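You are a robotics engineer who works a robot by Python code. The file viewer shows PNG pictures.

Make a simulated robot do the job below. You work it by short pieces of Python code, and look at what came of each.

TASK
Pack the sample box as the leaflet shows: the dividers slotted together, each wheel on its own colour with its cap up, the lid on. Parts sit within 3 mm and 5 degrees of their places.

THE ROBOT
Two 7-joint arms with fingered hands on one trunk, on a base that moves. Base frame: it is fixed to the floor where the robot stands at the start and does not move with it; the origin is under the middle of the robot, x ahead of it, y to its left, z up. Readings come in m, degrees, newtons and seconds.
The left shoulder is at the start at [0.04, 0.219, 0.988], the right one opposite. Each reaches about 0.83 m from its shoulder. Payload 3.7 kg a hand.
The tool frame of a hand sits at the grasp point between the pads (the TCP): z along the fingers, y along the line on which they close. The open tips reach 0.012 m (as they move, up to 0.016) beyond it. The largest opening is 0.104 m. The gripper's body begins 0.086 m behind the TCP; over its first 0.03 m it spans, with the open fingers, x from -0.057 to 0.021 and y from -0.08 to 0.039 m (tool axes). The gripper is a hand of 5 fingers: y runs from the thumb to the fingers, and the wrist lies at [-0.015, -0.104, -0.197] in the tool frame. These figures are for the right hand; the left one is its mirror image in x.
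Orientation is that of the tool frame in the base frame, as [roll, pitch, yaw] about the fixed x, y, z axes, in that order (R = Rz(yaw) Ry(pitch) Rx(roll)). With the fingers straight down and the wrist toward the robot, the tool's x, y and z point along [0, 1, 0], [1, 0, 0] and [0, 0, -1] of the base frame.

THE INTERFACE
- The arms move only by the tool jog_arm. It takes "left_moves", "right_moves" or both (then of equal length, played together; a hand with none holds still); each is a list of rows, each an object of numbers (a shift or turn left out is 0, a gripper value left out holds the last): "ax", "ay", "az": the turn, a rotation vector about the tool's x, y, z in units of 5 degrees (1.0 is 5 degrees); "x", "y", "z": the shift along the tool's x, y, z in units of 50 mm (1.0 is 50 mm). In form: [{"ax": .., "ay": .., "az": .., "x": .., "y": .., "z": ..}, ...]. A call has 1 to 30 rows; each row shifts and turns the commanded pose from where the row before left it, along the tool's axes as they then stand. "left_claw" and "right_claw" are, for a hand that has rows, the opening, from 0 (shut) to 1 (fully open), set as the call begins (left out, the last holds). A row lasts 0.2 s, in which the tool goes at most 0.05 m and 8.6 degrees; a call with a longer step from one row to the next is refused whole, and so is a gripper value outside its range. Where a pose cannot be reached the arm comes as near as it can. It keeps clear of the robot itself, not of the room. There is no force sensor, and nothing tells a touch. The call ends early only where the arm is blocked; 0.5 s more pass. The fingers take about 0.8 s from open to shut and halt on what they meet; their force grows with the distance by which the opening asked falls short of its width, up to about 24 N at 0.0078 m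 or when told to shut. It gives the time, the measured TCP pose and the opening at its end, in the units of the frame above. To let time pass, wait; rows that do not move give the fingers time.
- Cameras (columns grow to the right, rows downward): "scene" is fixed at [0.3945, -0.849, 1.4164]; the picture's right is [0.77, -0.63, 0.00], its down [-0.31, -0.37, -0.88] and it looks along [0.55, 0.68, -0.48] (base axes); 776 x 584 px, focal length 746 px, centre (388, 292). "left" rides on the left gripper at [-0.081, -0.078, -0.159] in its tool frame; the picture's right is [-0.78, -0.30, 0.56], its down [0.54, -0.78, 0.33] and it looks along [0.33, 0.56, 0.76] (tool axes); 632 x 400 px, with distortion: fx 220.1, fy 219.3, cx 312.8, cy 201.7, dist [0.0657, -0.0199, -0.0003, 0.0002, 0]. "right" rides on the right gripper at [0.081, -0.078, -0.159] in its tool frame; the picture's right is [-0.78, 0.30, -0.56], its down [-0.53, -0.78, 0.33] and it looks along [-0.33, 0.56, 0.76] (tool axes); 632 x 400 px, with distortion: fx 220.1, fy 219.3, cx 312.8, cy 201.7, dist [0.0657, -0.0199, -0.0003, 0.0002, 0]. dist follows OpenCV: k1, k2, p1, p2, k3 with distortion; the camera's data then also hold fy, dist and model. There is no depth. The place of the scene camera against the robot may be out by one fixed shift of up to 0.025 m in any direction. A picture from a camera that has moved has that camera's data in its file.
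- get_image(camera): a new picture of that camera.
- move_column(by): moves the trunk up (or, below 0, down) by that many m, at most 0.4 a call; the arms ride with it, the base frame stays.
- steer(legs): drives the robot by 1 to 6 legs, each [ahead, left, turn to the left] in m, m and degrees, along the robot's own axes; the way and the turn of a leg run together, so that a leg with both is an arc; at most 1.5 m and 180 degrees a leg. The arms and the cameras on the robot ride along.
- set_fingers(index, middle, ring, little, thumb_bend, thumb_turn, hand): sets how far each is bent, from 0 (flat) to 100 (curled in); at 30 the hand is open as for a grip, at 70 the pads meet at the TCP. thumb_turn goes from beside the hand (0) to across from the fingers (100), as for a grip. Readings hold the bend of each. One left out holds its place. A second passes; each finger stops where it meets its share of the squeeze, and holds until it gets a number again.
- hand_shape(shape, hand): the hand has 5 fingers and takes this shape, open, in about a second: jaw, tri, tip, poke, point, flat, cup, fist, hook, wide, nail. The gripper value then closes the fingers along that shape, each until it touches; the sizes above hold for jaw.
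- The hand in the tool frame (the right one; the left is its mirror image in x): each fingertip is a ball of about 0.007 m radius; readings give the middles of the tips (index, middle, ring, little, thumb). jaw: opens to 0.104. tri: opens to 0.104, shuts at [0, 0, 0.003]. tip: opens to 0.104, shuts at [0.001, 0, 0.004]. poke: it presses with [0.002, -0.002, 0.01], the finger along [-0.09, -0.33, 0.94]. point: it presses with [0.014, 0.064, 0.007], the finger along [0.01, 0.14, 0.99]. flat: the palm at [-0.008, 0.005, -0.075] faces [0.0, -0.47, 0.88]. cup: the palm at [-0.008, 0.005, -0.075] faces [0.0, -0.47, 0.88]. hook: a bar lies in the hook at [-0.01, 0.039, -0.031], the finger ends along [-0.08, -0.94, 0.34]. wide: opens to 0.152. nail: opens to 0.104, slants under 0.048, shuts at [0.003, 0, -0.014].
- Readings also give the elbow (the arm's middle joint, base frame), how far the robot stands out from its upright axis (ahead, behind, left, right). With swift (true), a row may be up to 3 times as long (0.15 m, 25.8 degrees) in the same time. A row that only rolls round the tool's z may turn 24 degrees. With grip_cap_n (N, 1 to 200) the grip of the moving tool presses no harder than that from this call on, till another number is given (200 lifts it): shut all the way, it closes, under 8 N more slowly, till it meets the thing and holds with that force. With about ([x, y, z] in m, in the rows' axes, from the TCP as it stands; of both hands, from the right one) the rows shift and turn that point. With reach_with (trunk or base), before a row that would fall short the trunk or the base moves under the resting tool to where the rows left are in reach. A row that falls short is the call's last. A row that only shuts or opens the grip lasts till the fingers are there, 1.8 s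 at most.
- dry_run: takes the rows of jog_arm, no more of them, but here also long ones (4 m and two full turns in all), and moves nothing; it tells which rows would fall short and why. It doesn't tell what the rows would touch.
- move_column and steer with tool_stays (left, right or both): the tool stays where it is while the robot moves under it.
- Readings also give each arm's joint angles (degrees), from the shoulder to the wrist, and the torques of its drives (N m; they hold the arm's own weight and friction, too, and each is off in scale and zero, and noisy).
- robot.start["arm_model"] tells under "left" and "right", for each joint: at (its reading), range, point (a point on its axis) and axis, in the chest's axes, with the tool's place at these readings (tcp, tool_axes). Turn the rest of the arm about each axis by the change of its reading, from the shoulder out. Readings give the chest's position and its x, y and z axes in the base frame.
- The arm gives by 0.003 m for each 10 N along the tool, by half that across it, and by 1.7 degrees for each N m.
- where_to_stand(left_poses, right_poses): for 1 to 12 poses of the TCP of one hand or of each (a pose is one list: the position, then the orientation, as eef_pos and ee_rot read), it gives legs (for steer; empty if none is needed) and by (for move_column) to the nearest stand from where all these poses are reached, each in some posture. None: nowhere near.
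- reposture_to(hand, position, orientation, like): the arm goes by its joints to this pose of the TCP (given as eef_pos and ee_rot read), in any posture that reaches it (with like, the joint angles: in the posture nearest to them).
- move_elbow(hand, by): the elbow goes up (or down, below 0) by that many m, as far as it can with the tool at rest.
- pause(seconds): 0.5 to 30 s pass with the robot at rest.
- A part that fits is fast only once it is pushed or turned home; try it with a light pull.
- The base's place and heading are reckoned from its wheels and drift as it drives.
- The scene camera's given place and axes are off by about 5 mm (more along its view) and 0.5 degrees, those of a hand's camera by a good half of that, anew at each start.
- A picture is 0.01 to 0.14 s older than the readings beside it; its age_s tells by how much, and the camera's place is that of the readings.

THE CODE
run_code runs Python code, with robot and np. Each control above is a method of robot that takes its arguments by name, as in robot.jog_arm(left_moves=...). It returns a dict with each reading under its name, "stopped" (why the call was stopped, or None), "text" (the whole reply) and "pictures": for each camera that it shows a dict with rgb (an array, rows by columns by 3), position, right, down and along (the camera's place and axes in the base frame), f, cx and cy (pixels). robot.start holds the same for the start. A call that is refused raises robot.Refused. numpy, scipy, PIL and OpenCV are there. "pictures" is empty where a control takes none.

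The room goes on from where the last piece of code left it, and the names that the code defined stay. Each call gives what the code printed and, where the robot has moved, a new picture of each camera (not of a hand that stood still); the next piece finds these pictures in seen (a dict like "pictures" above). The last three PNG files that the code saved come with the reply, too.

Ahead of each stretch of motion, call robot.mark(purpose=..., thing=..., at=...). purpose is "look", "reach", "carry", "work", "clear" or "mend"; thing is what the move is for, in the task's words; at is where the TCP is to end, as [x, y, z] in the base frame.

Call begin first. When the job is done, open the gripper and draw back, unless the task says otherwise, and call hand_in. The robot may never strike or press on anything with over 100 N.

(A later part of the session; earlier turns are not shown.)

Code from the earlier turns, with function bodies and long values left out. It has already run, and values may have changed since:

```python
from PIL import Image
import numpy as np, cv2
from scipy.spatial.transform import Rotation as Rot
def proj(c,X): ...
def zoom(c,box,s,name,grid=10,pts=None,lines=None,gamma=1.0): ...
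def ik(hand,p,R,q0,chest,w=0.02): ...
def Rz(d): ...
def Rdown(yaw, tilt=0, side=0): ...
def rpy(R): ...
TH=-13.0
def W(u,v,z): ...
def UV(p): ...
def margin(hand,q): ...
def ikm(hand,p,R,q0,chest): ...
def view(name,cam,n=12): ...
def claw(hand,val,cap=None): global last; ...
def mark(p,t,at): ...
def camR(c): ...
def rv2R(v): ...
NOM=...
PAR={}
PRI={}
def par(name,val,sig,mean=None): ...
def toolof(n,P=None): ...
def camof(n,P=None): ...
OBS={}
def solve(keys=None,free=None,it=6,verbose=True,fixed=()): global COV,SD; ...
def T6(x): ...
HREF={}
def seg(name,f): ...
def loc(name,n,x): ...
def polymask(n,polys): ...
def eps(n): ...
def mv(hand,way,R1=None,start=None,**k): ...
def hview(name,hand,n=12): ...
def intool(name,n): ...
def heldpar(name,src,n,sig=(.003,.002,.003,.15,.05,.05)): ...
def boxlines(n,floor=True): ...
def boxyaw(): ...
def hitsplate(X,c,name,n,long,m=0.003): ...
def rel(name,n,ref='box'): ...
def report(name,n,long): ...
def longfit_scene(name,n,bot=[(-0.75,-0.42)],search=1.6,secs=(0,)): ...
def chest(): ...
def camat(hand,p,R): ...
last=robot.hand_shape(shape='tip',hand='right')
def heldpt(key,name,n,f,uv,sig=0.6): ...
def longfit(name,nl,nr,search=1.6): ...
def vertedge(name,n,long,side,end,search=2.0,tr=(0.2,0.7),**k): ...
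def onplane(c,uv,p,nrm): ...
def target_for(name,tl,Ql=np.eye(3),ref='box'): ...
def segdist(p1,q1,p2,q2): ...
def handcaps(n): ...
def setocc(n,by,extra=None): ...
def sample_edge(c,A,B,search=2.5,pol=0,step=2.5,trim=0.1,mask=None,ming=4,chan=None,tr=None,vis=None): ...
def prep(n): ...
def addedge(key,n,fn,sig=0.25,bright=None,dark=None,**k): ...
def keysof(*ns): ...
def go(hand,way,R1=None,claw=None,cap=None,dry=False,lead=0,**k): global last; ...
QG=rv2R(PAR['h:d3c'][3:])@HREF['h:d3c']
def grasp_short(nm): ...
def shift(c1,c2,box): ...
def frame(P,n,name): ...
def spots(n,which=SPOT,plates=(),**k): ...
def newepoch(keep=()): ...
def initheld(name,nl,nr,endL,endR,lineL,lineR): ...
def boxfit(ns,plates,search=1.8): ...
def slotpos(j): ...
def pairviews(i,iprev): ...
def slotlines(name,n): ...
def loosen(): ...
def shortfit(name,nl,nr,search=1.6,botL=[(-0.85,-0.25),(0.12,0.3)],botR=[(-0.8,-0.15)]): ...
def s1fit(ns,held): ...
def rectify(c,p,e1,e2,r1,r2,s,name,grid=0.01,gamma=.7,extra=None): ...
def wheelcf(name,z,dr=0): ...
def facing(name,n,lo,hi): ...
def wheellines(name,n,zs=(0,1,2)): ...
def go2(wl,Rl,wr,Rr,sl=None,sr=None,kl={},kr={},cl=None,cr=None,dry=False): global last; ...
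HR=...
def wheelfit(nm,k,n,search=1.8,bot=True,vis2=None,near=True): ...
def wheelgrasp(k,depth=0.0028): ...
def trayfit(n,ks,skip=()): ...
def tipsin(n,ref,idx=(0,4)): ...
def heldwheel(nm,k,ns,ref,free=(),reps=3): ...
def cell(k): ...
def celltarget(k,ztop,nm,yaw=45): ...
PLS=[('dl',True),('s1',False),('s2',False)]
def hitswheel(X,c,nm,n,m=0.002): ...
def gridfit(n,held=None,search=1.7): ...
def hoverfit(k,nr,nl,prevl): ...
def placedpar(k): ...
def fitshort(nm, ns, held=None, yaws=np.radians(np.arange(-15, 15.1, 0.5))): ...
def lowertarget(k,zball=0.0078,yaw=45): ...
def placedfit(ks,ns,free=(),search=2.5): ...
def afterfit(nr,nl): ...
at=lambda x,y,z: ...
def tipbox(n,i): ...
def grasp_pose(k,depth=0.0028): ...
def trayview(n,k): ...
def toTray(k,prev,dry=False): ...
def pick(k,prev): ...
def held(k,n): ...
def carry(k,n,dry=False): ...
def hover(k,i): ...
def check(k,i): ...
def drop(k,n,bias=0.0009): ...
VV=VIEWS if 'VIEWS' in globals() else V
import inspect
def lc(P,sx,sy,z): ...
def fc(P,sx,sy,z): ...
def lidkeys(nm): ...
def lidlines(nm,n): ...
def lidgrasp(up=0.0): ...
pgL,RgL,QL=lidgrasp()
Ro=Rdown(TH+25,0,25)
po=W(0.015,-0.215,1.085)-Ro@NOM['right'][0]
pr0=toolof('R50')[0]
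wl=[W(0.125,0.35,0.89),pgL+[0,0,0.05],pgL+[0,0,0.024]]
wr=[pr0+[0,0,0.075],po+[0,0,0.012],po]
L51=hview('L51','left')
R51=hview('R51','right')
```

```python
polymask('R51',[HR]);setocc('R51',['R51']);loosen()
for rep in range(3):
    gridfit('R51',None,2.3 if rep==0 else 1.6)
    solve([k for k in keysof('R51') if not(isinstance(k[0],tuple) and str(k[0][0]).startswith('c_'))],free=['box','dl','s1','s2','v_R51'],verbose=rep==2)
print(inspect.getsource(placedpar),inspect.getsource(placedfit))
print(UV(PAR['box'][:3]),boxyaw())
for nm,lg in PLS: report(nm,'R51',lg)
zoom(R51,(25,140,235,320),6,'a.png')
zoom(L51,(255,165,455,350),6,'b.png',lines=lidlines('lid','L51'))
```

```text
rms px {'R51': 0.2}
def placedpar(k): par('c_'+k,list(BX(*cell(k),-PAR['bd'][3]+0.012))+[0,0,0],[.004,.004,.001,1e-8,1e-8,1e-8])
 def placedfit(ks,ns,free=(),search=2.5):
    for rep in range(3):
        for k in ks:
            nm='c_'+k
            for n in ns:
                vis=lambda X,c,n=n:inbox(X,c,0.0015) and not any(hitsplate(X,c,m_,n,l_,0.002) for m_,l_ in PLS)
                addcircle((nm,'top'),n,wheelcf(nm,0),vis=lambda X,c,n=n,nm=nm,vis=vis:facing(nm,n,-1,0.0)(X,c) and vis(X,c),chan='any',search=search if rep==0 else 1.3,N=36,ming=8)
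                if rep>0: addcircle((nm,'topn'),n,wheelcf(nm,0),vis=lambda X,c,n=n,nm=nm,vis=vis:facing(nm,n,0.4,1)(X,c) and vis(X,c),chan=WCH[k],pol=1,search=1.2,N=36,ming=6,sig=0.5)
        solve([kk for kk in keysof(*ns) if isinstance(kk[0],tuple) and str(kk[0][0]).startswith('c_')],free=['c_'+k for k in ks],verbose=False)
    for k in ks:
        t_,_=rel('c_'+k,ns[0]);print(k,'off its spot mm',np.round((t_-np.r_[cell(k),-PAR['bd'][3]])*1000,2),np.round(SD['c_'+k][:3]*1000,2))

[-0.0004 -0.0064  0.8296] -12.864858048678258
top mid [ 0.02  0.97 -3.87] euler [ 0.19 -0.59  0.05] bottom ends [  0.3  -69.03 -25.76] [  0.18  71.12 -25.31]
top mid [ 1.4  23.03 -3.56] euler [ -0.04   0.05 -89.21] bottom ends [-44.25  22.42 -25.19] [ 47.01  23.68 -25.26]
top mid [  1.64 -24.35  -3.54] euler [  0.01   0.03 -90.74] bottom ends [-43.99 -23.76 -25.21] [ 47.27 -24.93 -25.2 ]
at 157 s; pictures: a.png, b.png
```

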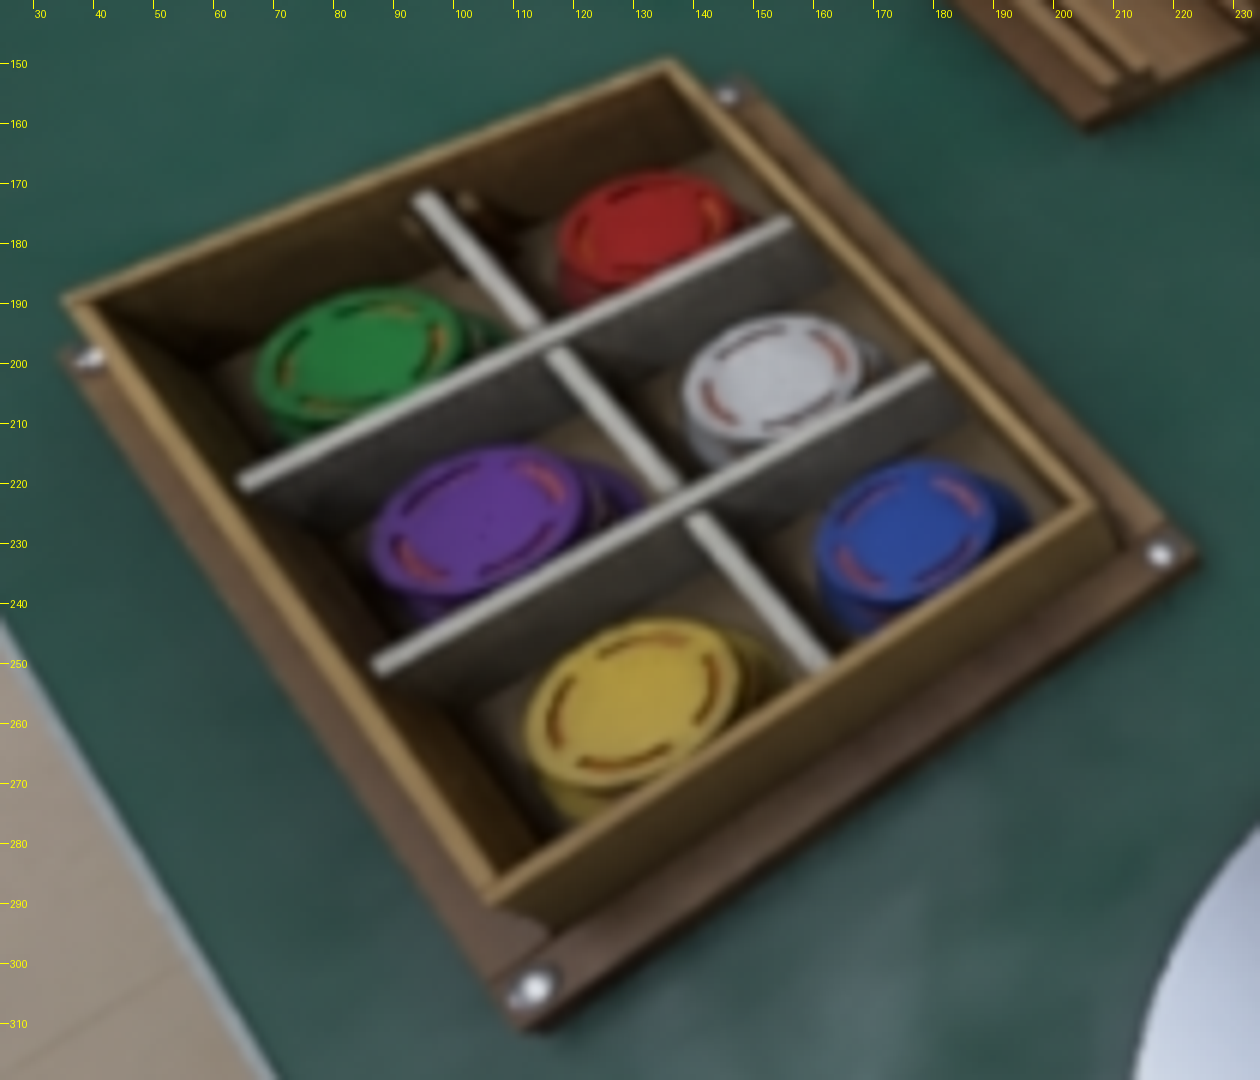

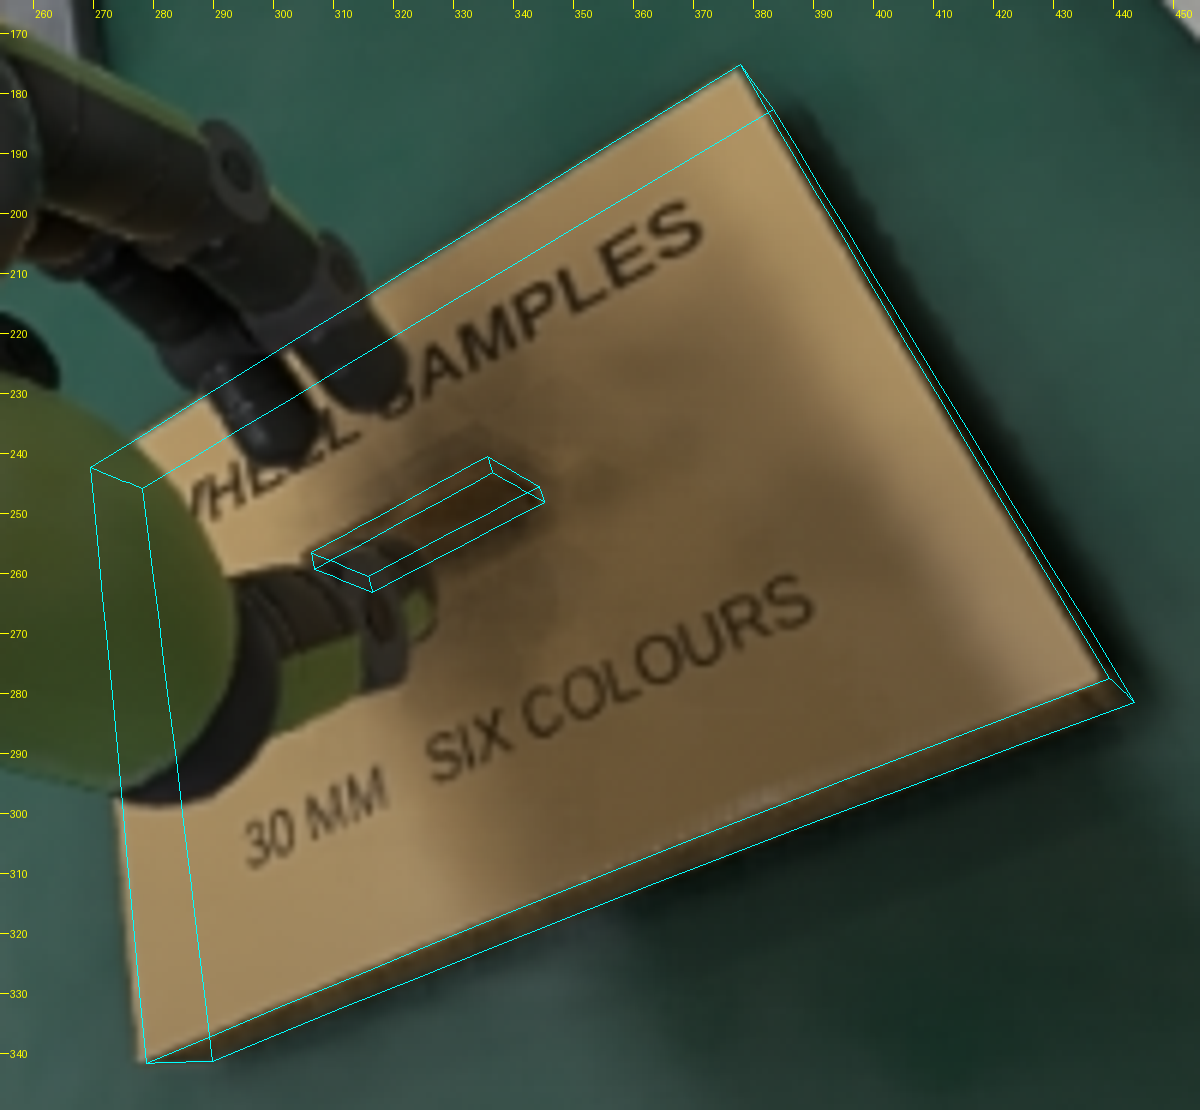

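```python
ks=['red','white','blue','green','purple','yellow']
for k in ks:
    placedpar(k); PRI['c_'+k][1][2]=0.0003
placedfit(ks,['R51'])
def lidedges(nm,n,search=1.8,bottom=True,tops=(0,1,2,3),sig=0.25,botsides=None,fin=False):
    c=camof(n);cs=[(1,1),(1,-1),(-1,-1),(-1,1)];nrm=[(1,0),(0,-1),(-1,0),(0,1)];cnt={}
    p,R=frame(PAR,n,nm);cl=R.T@(c['position']-p)
    for i in range(4):
        a,b=cs[i],cs[(i+1)%4]
        if i in tops:
            cnt['t',i]=addedge((nm,'t',i),n,seg(nm,lambda P,a=a,b=b:[lc(P,*a,0),lc(P,*b,0)]),sig=sig,bright=p,search=search,trim=0.05,chan=(.6,.4,0),step=3,ming=6)
        out=cl[0]*nrm[i][0]+cl[1]*nrm[i][1]-(PAR['ld'][0] if i%2==0 else PAR['ld'][1])/2
        if bottom and out>0.03 and (botsides is None or i in botsides):
            mid=loc(nm,n,(np.array(lc(PAR,*a,0.5))+lc(PAR,*b,0.5))/2)
            cnt['b',i]=addedge((nm,'b',i),n,seg(nm,lambda P,a=a,b=b:[lc(P,*a,1),lc(P,*b,1)]),sig=0.4,bright=mid,search=search,trim=0.08,chan=(1,-0.8,-0.2),step=3,ming=3)
    return cnt
HL3=[(0,262),(80,258),(200,175),(225,160),(255,163),(290,180),(312,198),(326,222),(323,236),(305,246),(300,255),(322,250),(331,262),(329,276),(322,284),(302,293),(290,303),(260,303),(225,292),(215,320),(170,375),(165,400),(0,400)]
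polymask('L51',[HL3]);setocc('L51',['L51']);setocc('S51',['L51']);setocc('R51',['R51','L51'])
polymask('L1',[[(260,225),(300,268),(310,280),(325,288),(338,300),(350,312),(350,330),(260,330)]])
polymask('R50',[[(326,0),(400,0),(400,80),(324,80)]])
for k in lidkeys('lid'):
    if k[0][1] in 'abcdef' and len(k[0])==2: OBS.pop(k)
ns=['L51','S0','R51','L1','R50']
for rep in range(3):
    for n in ns: cnt=lidedges('lid',n,2.3 if rep==0 else 1.5)
    res_=solve(lidkeys('lid'),free=['lid','ld','v_L51','v_R50','v_L1'],verbose=rep==2)
print(UV(PAR['lid'][:3]),np.degrees(PAR['lid'][5])-TH,PAR['ld']*1000,SD['ld']*1000,SD['lid']*1000)
print({k:(len(v),round(float(v.mean()),2)) for k,v in res_.items() if len(k[0])==3})
print(PAR['v_L51']*1000)
t_,Q=intool('lid','L51');print(t_*1000,Q)
zoom(L51,(255,165,455,350),6,'b.png',lines=lidlines('lid','L51'),pts=eps('L51'))
zoom(R51,(20,0,170,80),8,'a.png',lines=lidlines('lid','R51'))
```

```text
red off its spot mm [ 1.39 -1.02 12.02] [0.33 0.47 0.3 ]
white off its spot mm [ 0.28 -1.53 11.96] [0.28 0.39 0.3 ]
blue off its spot mm [-0.09  0.19 11.92] [0.27 0.34 0.3 ]
green off its spot mm [ 0.28 -0.58 12.04] [0.26 0.43 0.3 ]
purple off its spot mm [-1.09  0.94 11.99] [0.25 0.37 0.3 ]
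yellow off its spot mm [ 0.45 -0.5  11.9 ] [0.23 0.32 0.3 ]
rms px {'S0': 0.16, 'L1': 0.17, 'R50': 0.24, 'L51': 0.11, 'R51': 0.3}
[0.1364 0.383  0.8163] 89.76540059755735 [108.1078 156.1001  16.5188  34.9934  16.9621   2.7052] [0.2901 0.2768 0.2338 0.6723 0.7529 0.9353] [0.2814 0.4289 0.2366 0.     0.     1.9706]
{(('lid', 't', 0), 'L51'): (18, -0.04), (('lid', 't', 1), 'L51'): (35, 0.0), (('lid', 't', 2), 'L51'): (51, 0.0), (('lid', 'b', 2), 'L51'): (46, -0.02), (('lid', 't', 3), 'L51'): (1, -0.03), (('lid', 't', 0), 'S0'): (21, -0.02), (('lid', 't', 1), 'S0'): (8, -0.21), (('lid', 't', 2), 'S0'): (22, -0.01), (('lid', 'b', 2), 'S0'): (20, 0.04), (('lid', 't', 3), 'S0'): (8, 0.25), (('lid', 'b', 3), 'S0'): (7, 0.26), (('lid', 't', 0), 'R51'): (24, 0.07), (('lid', 't', 1), 'R51'): (11, 0.32), (('lid', 't', 2), 'R51'): (29, -0.11), (('lid', 'b', 2), 'R51'): (26, -0.12), (('lid', 't', 3), 'R51'): (11, -0.75), (('lid', 'b', 3), 'R51'): (11, -0.35), (('lid', 't', 0), 'L1'): (11, 0.06), (('lid', 't', 1), 'L1'): (13, 0.0), (('lid', 't', 2), 'L1'): (26, 0.09), (('lid', 'b', 2), 'L1'): (23, 0.25), (('lid', 't', 3), 'L1'): (3, 0.06), (('lid', 't', 2), 'R50'): (16, -0.05), (('lid', 'b', 2), 'R50'): (16, -0.05), (('lid', 't', 3), 'R50'): (5, 0.02), (('lid', 'b', 3), 'R50'): (8, 0.01)}
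[ 0.0382 -0.2633 -0.3435 -0.1915 -0.0391  0.1402]
[ 2.9858 -2.7415 37.5398] [[-0.0332  0.9994 -0.0028]
 [ 0.9931  0.0333  0.1125]
 [ 0.1126  0.0009 -0.9936]]
at 157 s; pictures: b.png, a.png
```

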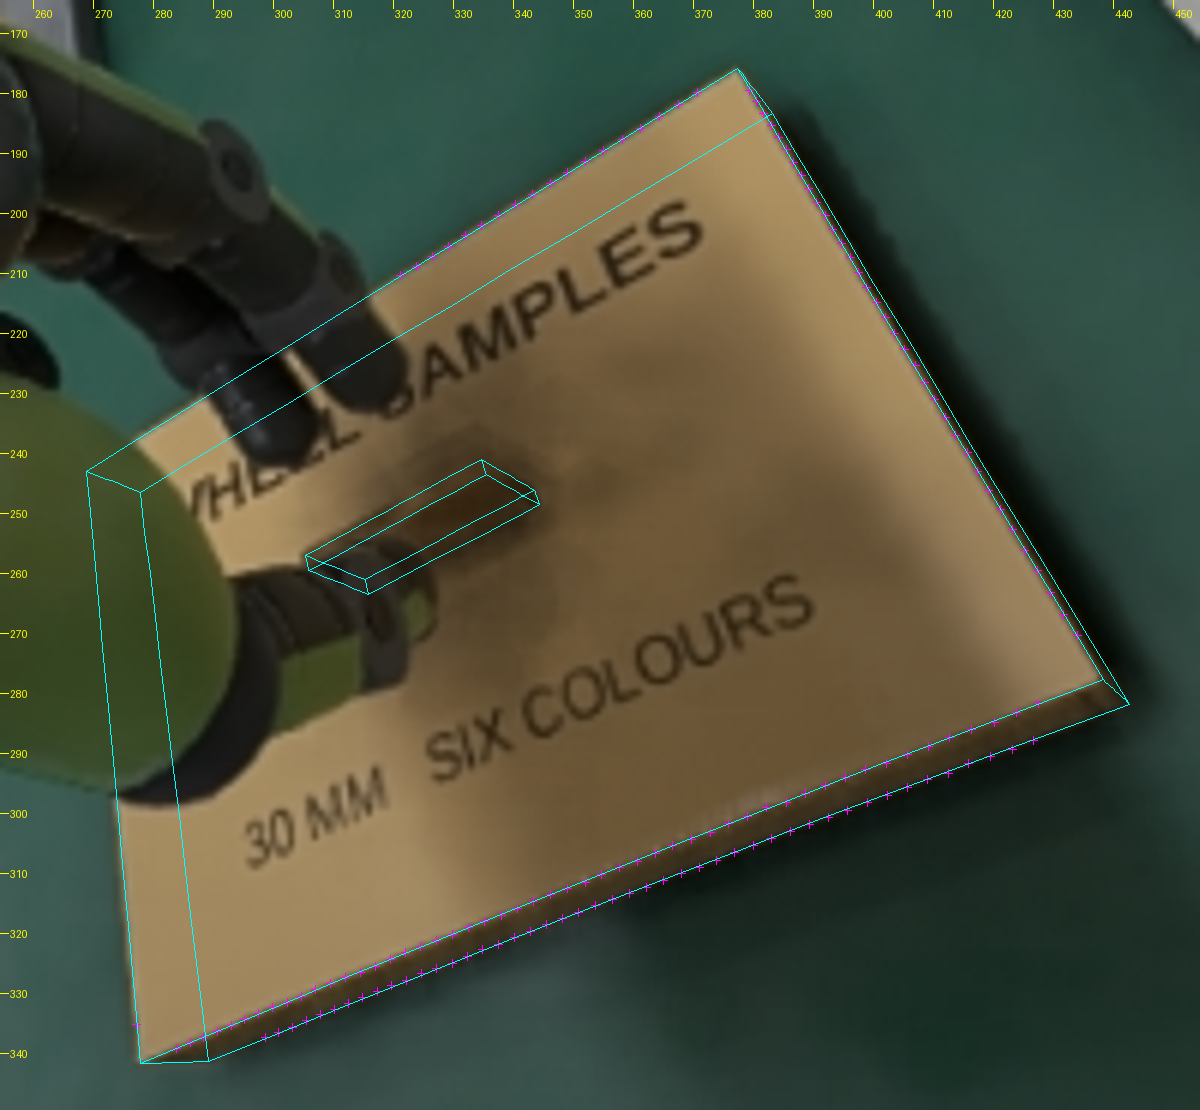

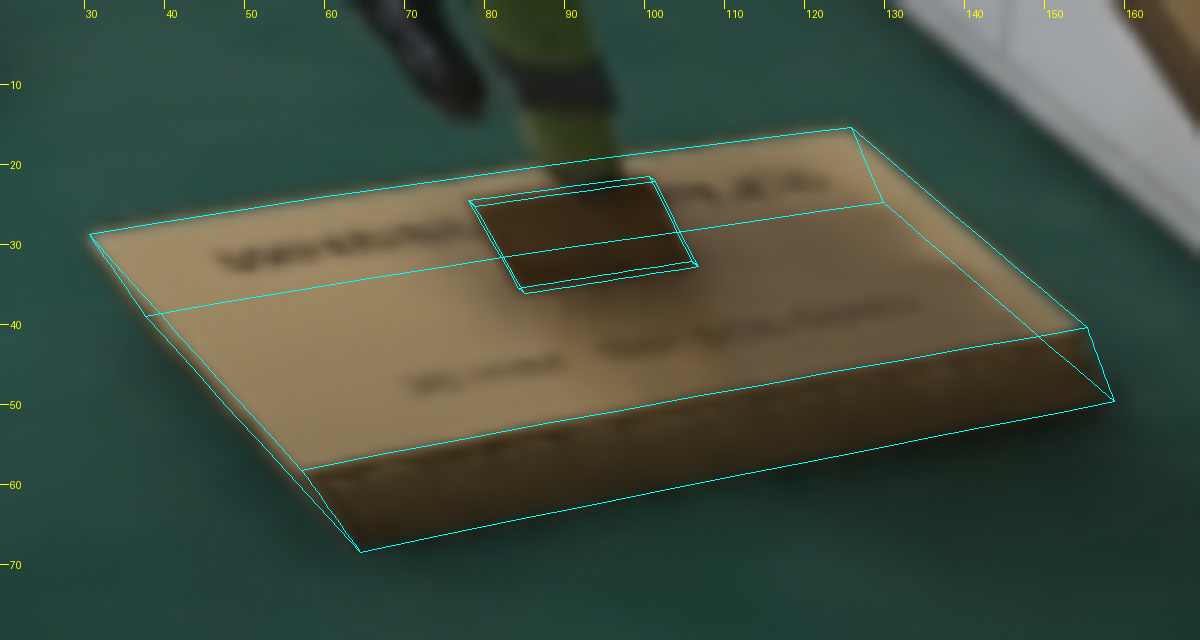

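```python
pgL,RgL,QL=lidgrasp()
print((pgL-toolof('L51')[0])@Rz(TH)*1000)
mark('reach','lid',pgL)
p0=toolof('L51')[0]
r=mv('left',[np.r_[pgL[:2],pgL[2]+0.014],pgL],RgL,start=toolof('L51'),v=0.007,rad=0.005)
if not last['stopped']:
    r=claw('left',0.0,cap=12)
L52=hview('L52','left');R52=hview('R52','right');S52=view('S52','scene')
```

```text
[ -2.9236   1.0653 -24.1374]
left stopped: None t 158.2 pos [1.2148 0.3143 0.832 ] uv [0.1341 0.3828 0.832 ] rot [173.5, 0.5, 168.6] gap 0.0157 q [59.0, 20.2, -51.9, 59.5, 8.9, -104.3, 98.4]
  rows 6 err mm [-2.3  0.2  2.2] rot err [ 0.21 -0.27 -0.15]
left stopped: None t 159.3 pos [1.2161 0.3151 0.8295] uv [0.1352 0.3839 0.8295] rot [173.5, 0.3, 168.7] gap 0.0001 q [59.0, 20.2, -51.9, 59.4, 8.8, -104.2, 98.4]
  tips [[-0.0092, 0.0072, 0.004], [0.0097, 0.0077, 0.0034], [0.0255, -0.0069, -0.0565], [0.0363, -0.0074, -0.0617], [-0.0001, -0.0081, 0.0025]] [69.0, 70.0, 95.0, 96.0, 69.0, 100.0]
view L52 read - cmd mm [-1.24  0.51  0.36] deg [ 0.14 -0.07 -0.07]
view R52 read - cmd mm [-1.03 -0.3   0.09] deg [ 0.06 -0.34  0.1 ]
at 159 s; pictures: scene, left
```

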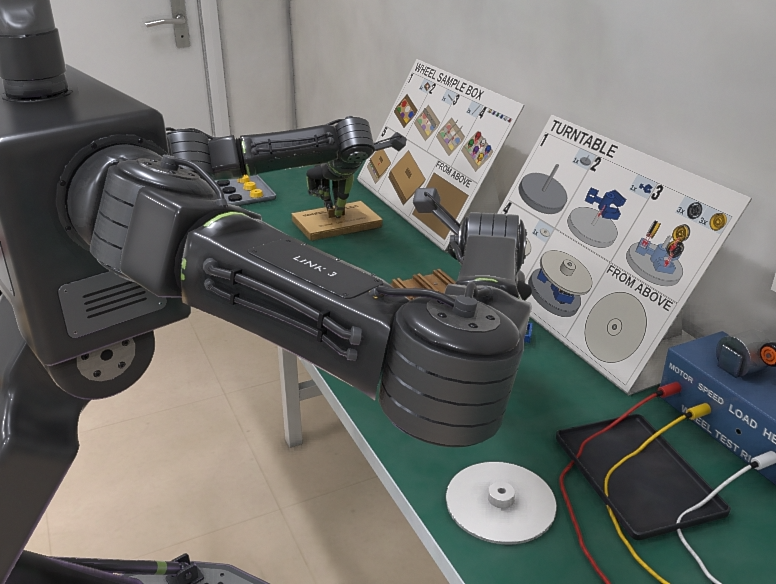

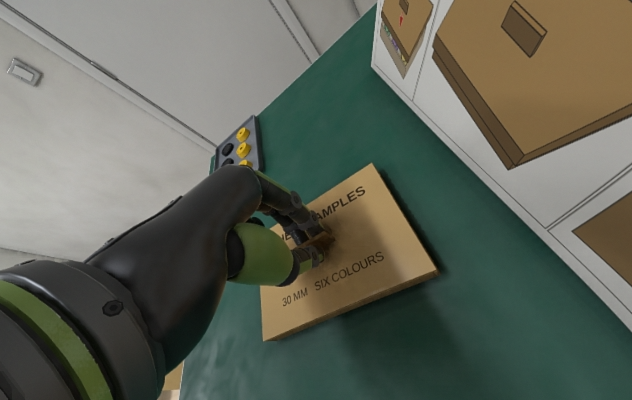

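```python
HL4=[(0,262),(80,258),(200,175),(225,160),(255,163),(290,180),(312,198),(326,215),(334,228),(332,262),(322,272),(302,285),(290,298),(260,298),(225,288),(215,320),(170,375),(165,400),(0,400)]
heldpar('h:lid','lid','L52',sig=(.003,.002,.002,.05,.05,.08))
polymask('L52',[HL4]);R52['with']='L52';S52['with']='L52';setocc('R52',['R52','L52']);setocc('S52',['L52'])
def lidfit(nm,ns,free=(),reps=3,s0=2.5,**k):
    for rep in range(reps):
        for n in ns: lidedges(nm,n,s0 if rep==0 else 1.5,**k)
        res_=solve([k_ for k_ in lidkeys(nm) if k_[1] in ns],free=[nm]+list(free),verbose=rep==reps-1)
    print({(k[1],)+k[0][1:]:(len(v),round(float(v.mean()),2)) for k,v in res_.items()})
lidfit('h:lid',['L52','S52'])
q,Q=frame(PAR,'L52','h:lid');print(PAR['h:lid'][:3]*1000,np.degrees(PAR['h:lid'][3:]),UV(q),np.degrees(Rot.from_matrix(Rz(-TH-90)@Q).as_rotvec()))
zoom(L52,(245,150,455,350),6,'b.png',lines=lidlines('h:lid','L52'),pts=eps('L52'),gamma=0.8)
pa,Ra=target_for('h:lid',[0,0,0.0165+0.008])
print(UV(pa),rpy(Ra))
p0=toolof('L52')[0]
way=[p0+[0,0,0.065],W(0.05,0.16,0.895),pa+[0,0,0.03],pa]
mv('left',way,Ra,start=toolof('L52'),v=0.03,w=5.5,rad=0.05,turn=(0.15,0.85),dry=True)
```

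```text
rms px {'L52': 0.21, 'S52': 0.2}
{('L52', 't', 0): (18, 0.2), ('L52', 't', 1): (37, 0.34), ('L52', 't', 2): (56, 0.06), ('L52', 'b', 2): (50, 0.1), ('L52', 't', 3): (10, 0.12), ('S52', 't', 0): (12, -0.09), ('S52', 't', 1): (8, -0.22), ('S52', 't', 2): (22, -0.08), ('S52', 'b', 2): (20, -0.1), ('S52', 't', 3): (8, 0.33), ('S52', 'b', 3): (7, 0.36)}
[-0.6273 -0.3242 14.1577] [ 0.1502 -0.1449  0.0203] [0.1358 0.3844 0.816 ] [-0.1463  0.1455 -0.2718]
[-0.0017 -0.0058  0.8682] [np.float64(173.412), np.float64(0.147), np.float64(79.085)]
26 every row is in reach
left fingertips at the last pose, as now bent (base frame): [[1.001, -0.045, 0.867], [1.005, -0.027, 0.867], [0.987, -0.007, 0.924], [0.987, 0.004, 0.93], [0.988, -0.033, 0.866]]
at 159 s; pictures: scene, b.png
```

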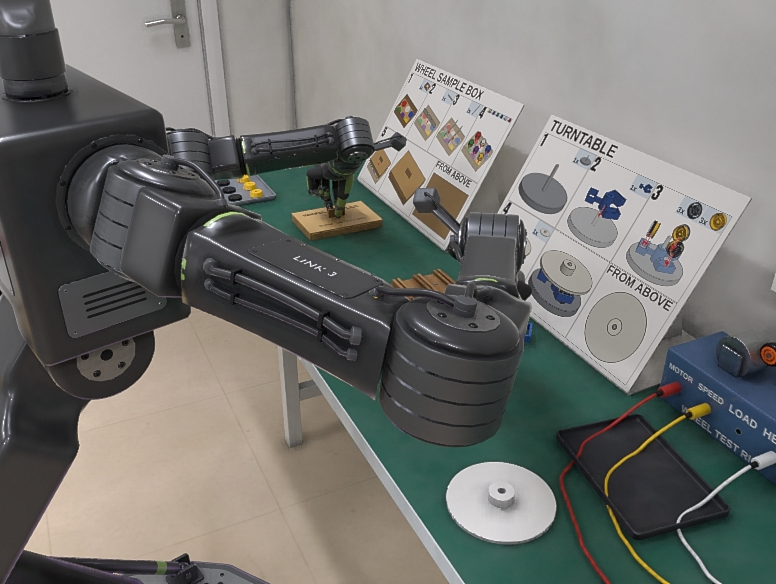

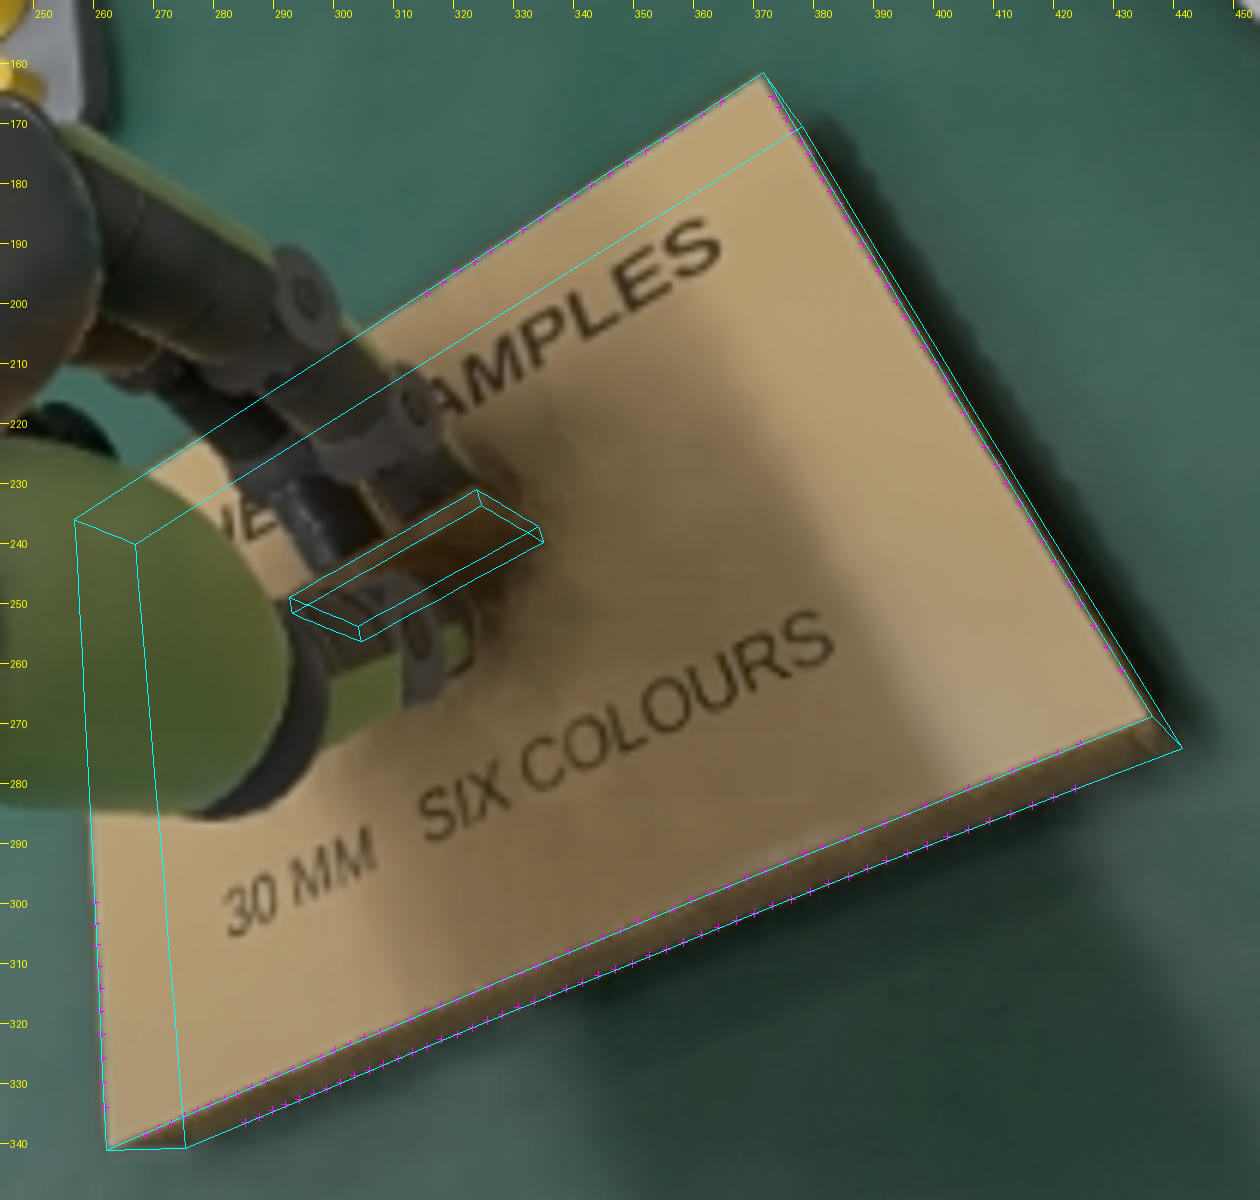

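```python
pa,Ra=target_for('h:lid',[0,0,0.0165+0.013])
way=[p0+[0,0,0.065],W(0.05,0.16,0.90),pa+[0,0,0.028],pa]
mark('carry','lid',pa)
r=mv('left',way,Ra,start=toolof('L52'),v=0.03,w=5.5,rad=0.05,turn=(0.15,0.85))
L53=hview('L53','left');R53=hview('R53','right');S53=view('S53','scene')
```

```text
left stopped: None t 164.9 pos [ 0.9956 -0.0342  0.8745] uv [-0.0011 -0.0061  0.8745] rot [173.8, 0.6, 79.4] gap 0.0 q [57.3, 16.0, -79.3, 122.7, 18.9, -100.8, 77.8]
  rows 26 err mm [ 0.6 -0.3  1.3] rot err [-0.47  0.37  0.31]
view L53 read - cmd mm [ 1.04 -0.89  1.03] deg [-0.47  0.31  0.25]
view R53 read - cmd mm [-1.1   0.01  0.24] deg [ 0.05 -0.35  0.16]
at 165 s; pictures: scene, left
```

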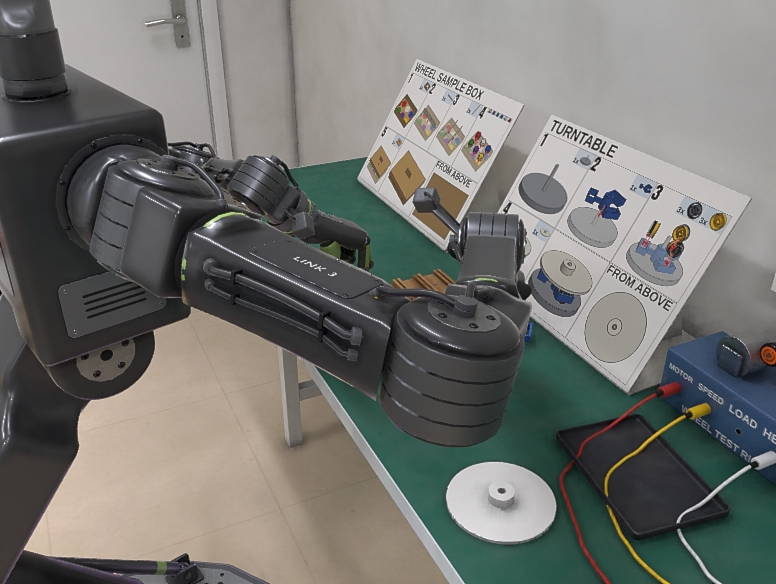

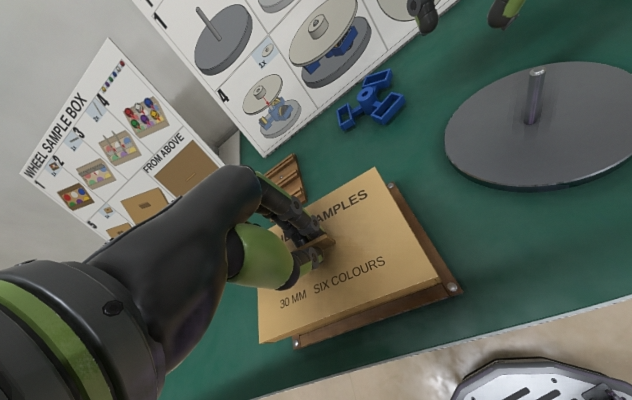

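```python
heldpar('h:lid2','h:lid','L53',sig=(.003,.002,.003,.08,.08,.08))
polymask('L53',[HL4]);R53['with']='L53';R53['same']='R51';setocc('R53',['R51','L53']);polymask('R53',[HR])
lidfit('h:lid2',['L53'],s0=5,reps=4)
print(PAR['h:lid2'][:3]*1000,np.degrees(PAR['h:lid2'][3:]))
zoom(L53,(245,150,475,360),5,'b.png',lines=lidlines('h:lid2','L53'),pts=eps('L53'),gamma=0.8)
zoom(R53,(5,110,235,320),5,'a.png',lines=lidlines('h:lid2','R53'),gamma=0.8)
t_,Q=rel('h:lid2','L53');print(t_*1000,np.degrees(Rot.from_matrix(Q).as_rotvec()))
print([ (k[0],k[1]) for k in OBS if k[0] in('scrNL','scrNR')])
print(UV(PAR['p_scrNL']),UV(PAR['p_scrNR']))
```

```text
rms px {'L53': 0.19}
{('L53', 't', 0): (18, -0.01), ('L53', 't', 1): (38, 0.01), ('L53', 't', 2): (56, 0.01), ('L53', 'b', 2): (25, -0.09), ('L53', 't', 3): (11, 0.01)}
[ 0.2407 -2.4709 14.153 ] [0.1541 2.1573 1.1093]
[-1.1963 -0.2535 30.287 ] [ 1.8612  0.554  -0.6121]
[('scrNL', 'S0'), ('scrNL', 'L0'), ('scrNL', 'R0'), ('scrNR', 'S0'), ('scrNR', 'L0'), ('scrNR', 'R0')]
[-0.0554  0.0749  0.8082] [-0.0564 -0.0857  0.8085]
at 165 s; pictures: b.png, a.png
```

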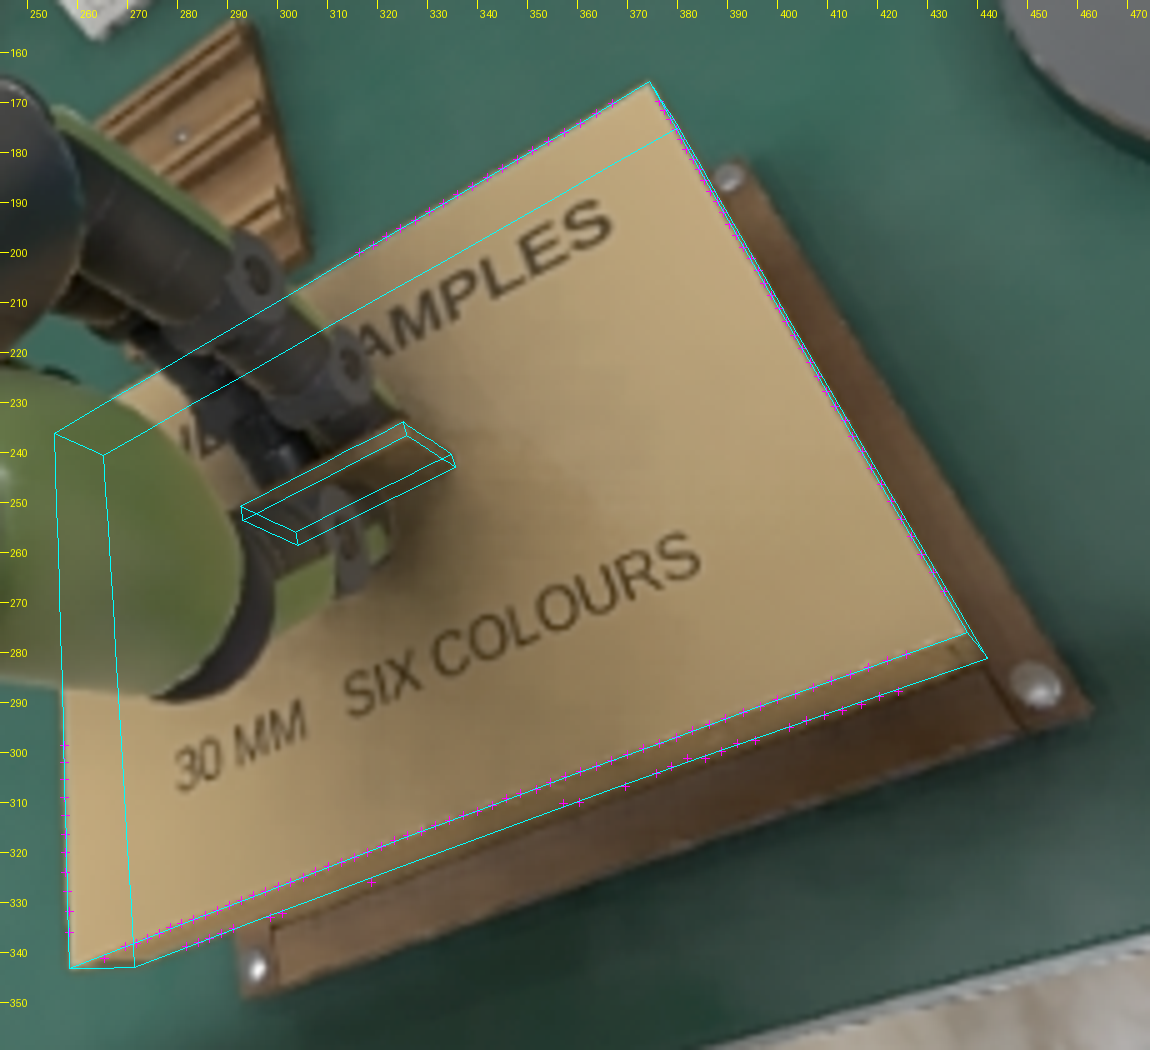

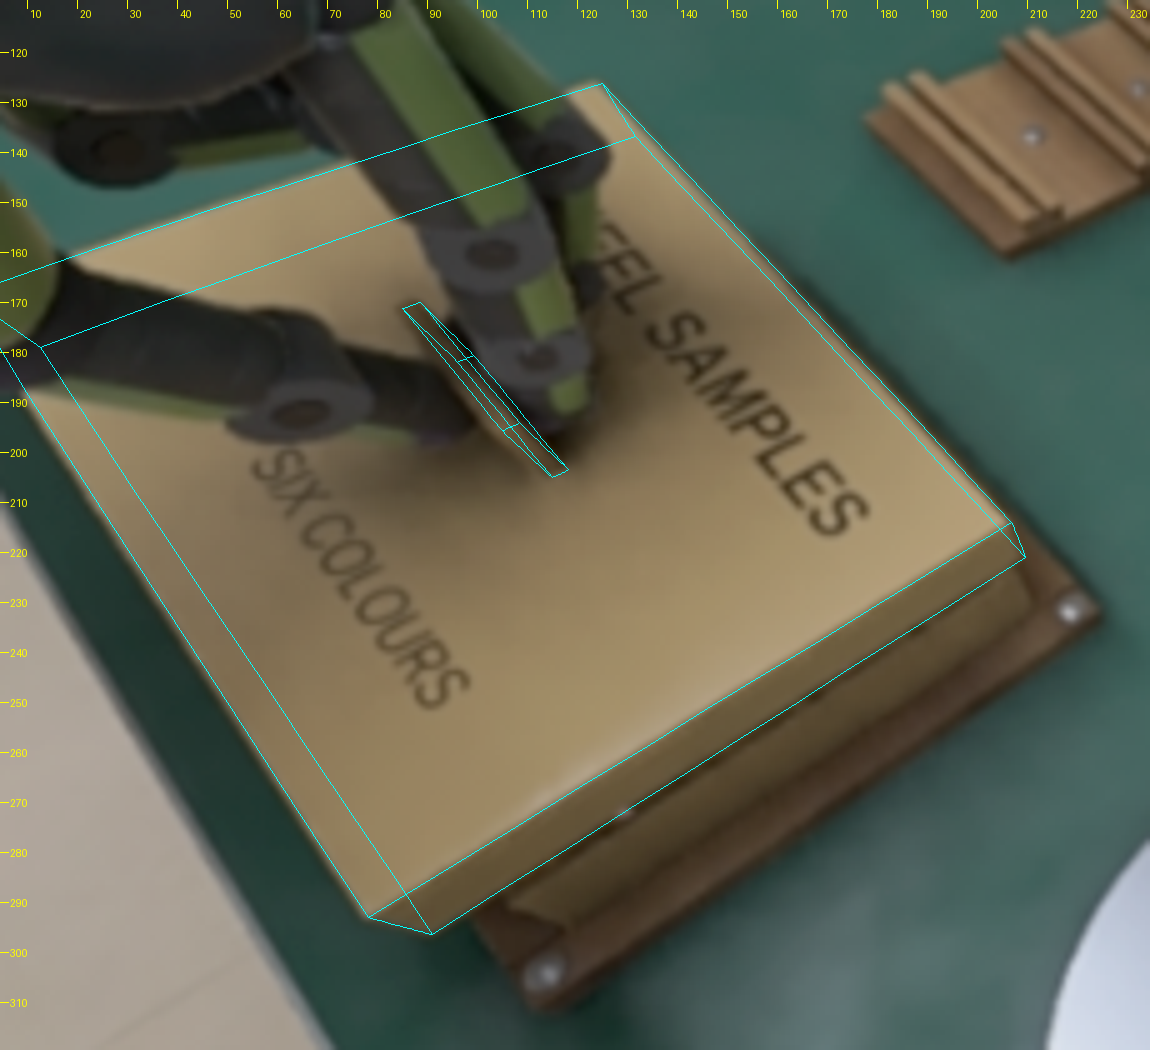

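```python
par('fence',list(W(0.0,-0.0055,0.8085))+[0,0,np.radians(TH)],[.003,.003,.002,1e-8,1e-8,.02])
par('fd',[0.124,0.172,0.0085],[.004,.004,.002])
def fcorner(P,sx,sy,z): return [sx*P['fd'][0]/2,sy*P['fd'][1]/2,-z*P['fd'][2]]
def hitsbox(X,c,p,R,half,zlo,zhi,m=0.002):
    o=R.T@(c['position']-p);x=R.T@(X-p);d=o-x
    lo=np.array([-half[0]-m,-half[1]-m,zlo-m]);hi=np.array([half[0]+m,half[1]+m,zhi+m])
    t1=(lo-x)/d;t2=(hi-x)/d;tn=np.minimum(t1,t2).max();tf=np.maximum(t1,t2).min()
    return tn<tf and tf>0 and tn<1
def fenceedges(n,lid=None,search=1.8):
    c=camof(n);cs=[(1,1),(1,-1),(-1,-1),(-1,1)];nrm=[(1,0),(0,-1),(-1,0),(0,1)];cnt={}
    p,R=T6(PAR['fence']);cl=R.T@(c['position']-p);pb,Rb=T6(PAR['box'])
    if lid: pl_,Rl_=frame(PAR,n,lid)
    def vis(X,c):
        if hitsbox(X,c,pb,Rb,PAR['bd'][:2]/2,-0.03,0,0.003): return False
        if lid and hitsbox(X,c,pl_,Rl_,PAR['ld'][:2]/2,-PAR['ld'][2],0,0.003): return False
        return True
    for i in range(4):
        a,b=cs[i],cs[(i+1)%4]
        out=cl[0]*nrm[i][0]+cl[1]*nrm[i][1]-(PAR['fd'][0] if i%2==0 else PAR['fd'][1])/2
        f=seg('fence',lambda P,a=a,b=b:[fcorner(P,*a,0),fcorner(P,*b,0)])
        if out<=0.0: cnt[i]=addedge(('fence','t',i),n,f,bright=p,search=search,trim=0.03,chan=(1,-0.8,-0.2),step=3,ming=3,vis=vis)
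        elif out/cl[2]*PAR['fd'][2]/np.linalg.norm(cl)*220>2.0: cnt[i]=addedge(('fence','t',i),n,f,bright=p,search=min(search,1.5),trim=0.03,chan=(.7,.3,0),step=3,ming=3,vis=vis,sig=0.35)
        else: cnt[i]=addedge(('fence','t',i),n,f,bright=p,search=min(search,1.5),trim=0.03,chan=(1,-0.4,-0.1),step=3,ming=3,vis=vis,sig=0.6)
    return cnt
def fencelines(n):
    c=camof(n);out=[];cs=[(1,1),(1,-1),(-1,-1),(-1,1)]
    for i in range(4):
        A=loc('fence',n,fcorner(PAR,*cs[i],0));B=loc('fence',n,fcorner(PAR,*cs[(i+1)%4],0));out.append(proj(c,A+(B-A)*np.linspace(0,1,12)[:,None]))
    return out
zoom(VV['L50'],(280,0,632,400),3,'a.png',lines=fencelines('L50')+boxlines('L50',False),gamma=0.8)
zoom(R51,(25,140,235,320),5,'b.png',lines=fencelines('R51')+boxlines('R51',False),gamma=0.8)
zoom(L53,(245,150,475,360),5,'c.png',lines=fencelines('L53'),gamma=0.8)
```

```text
at 165 s; pictures: a.png, b.png, c.png
```

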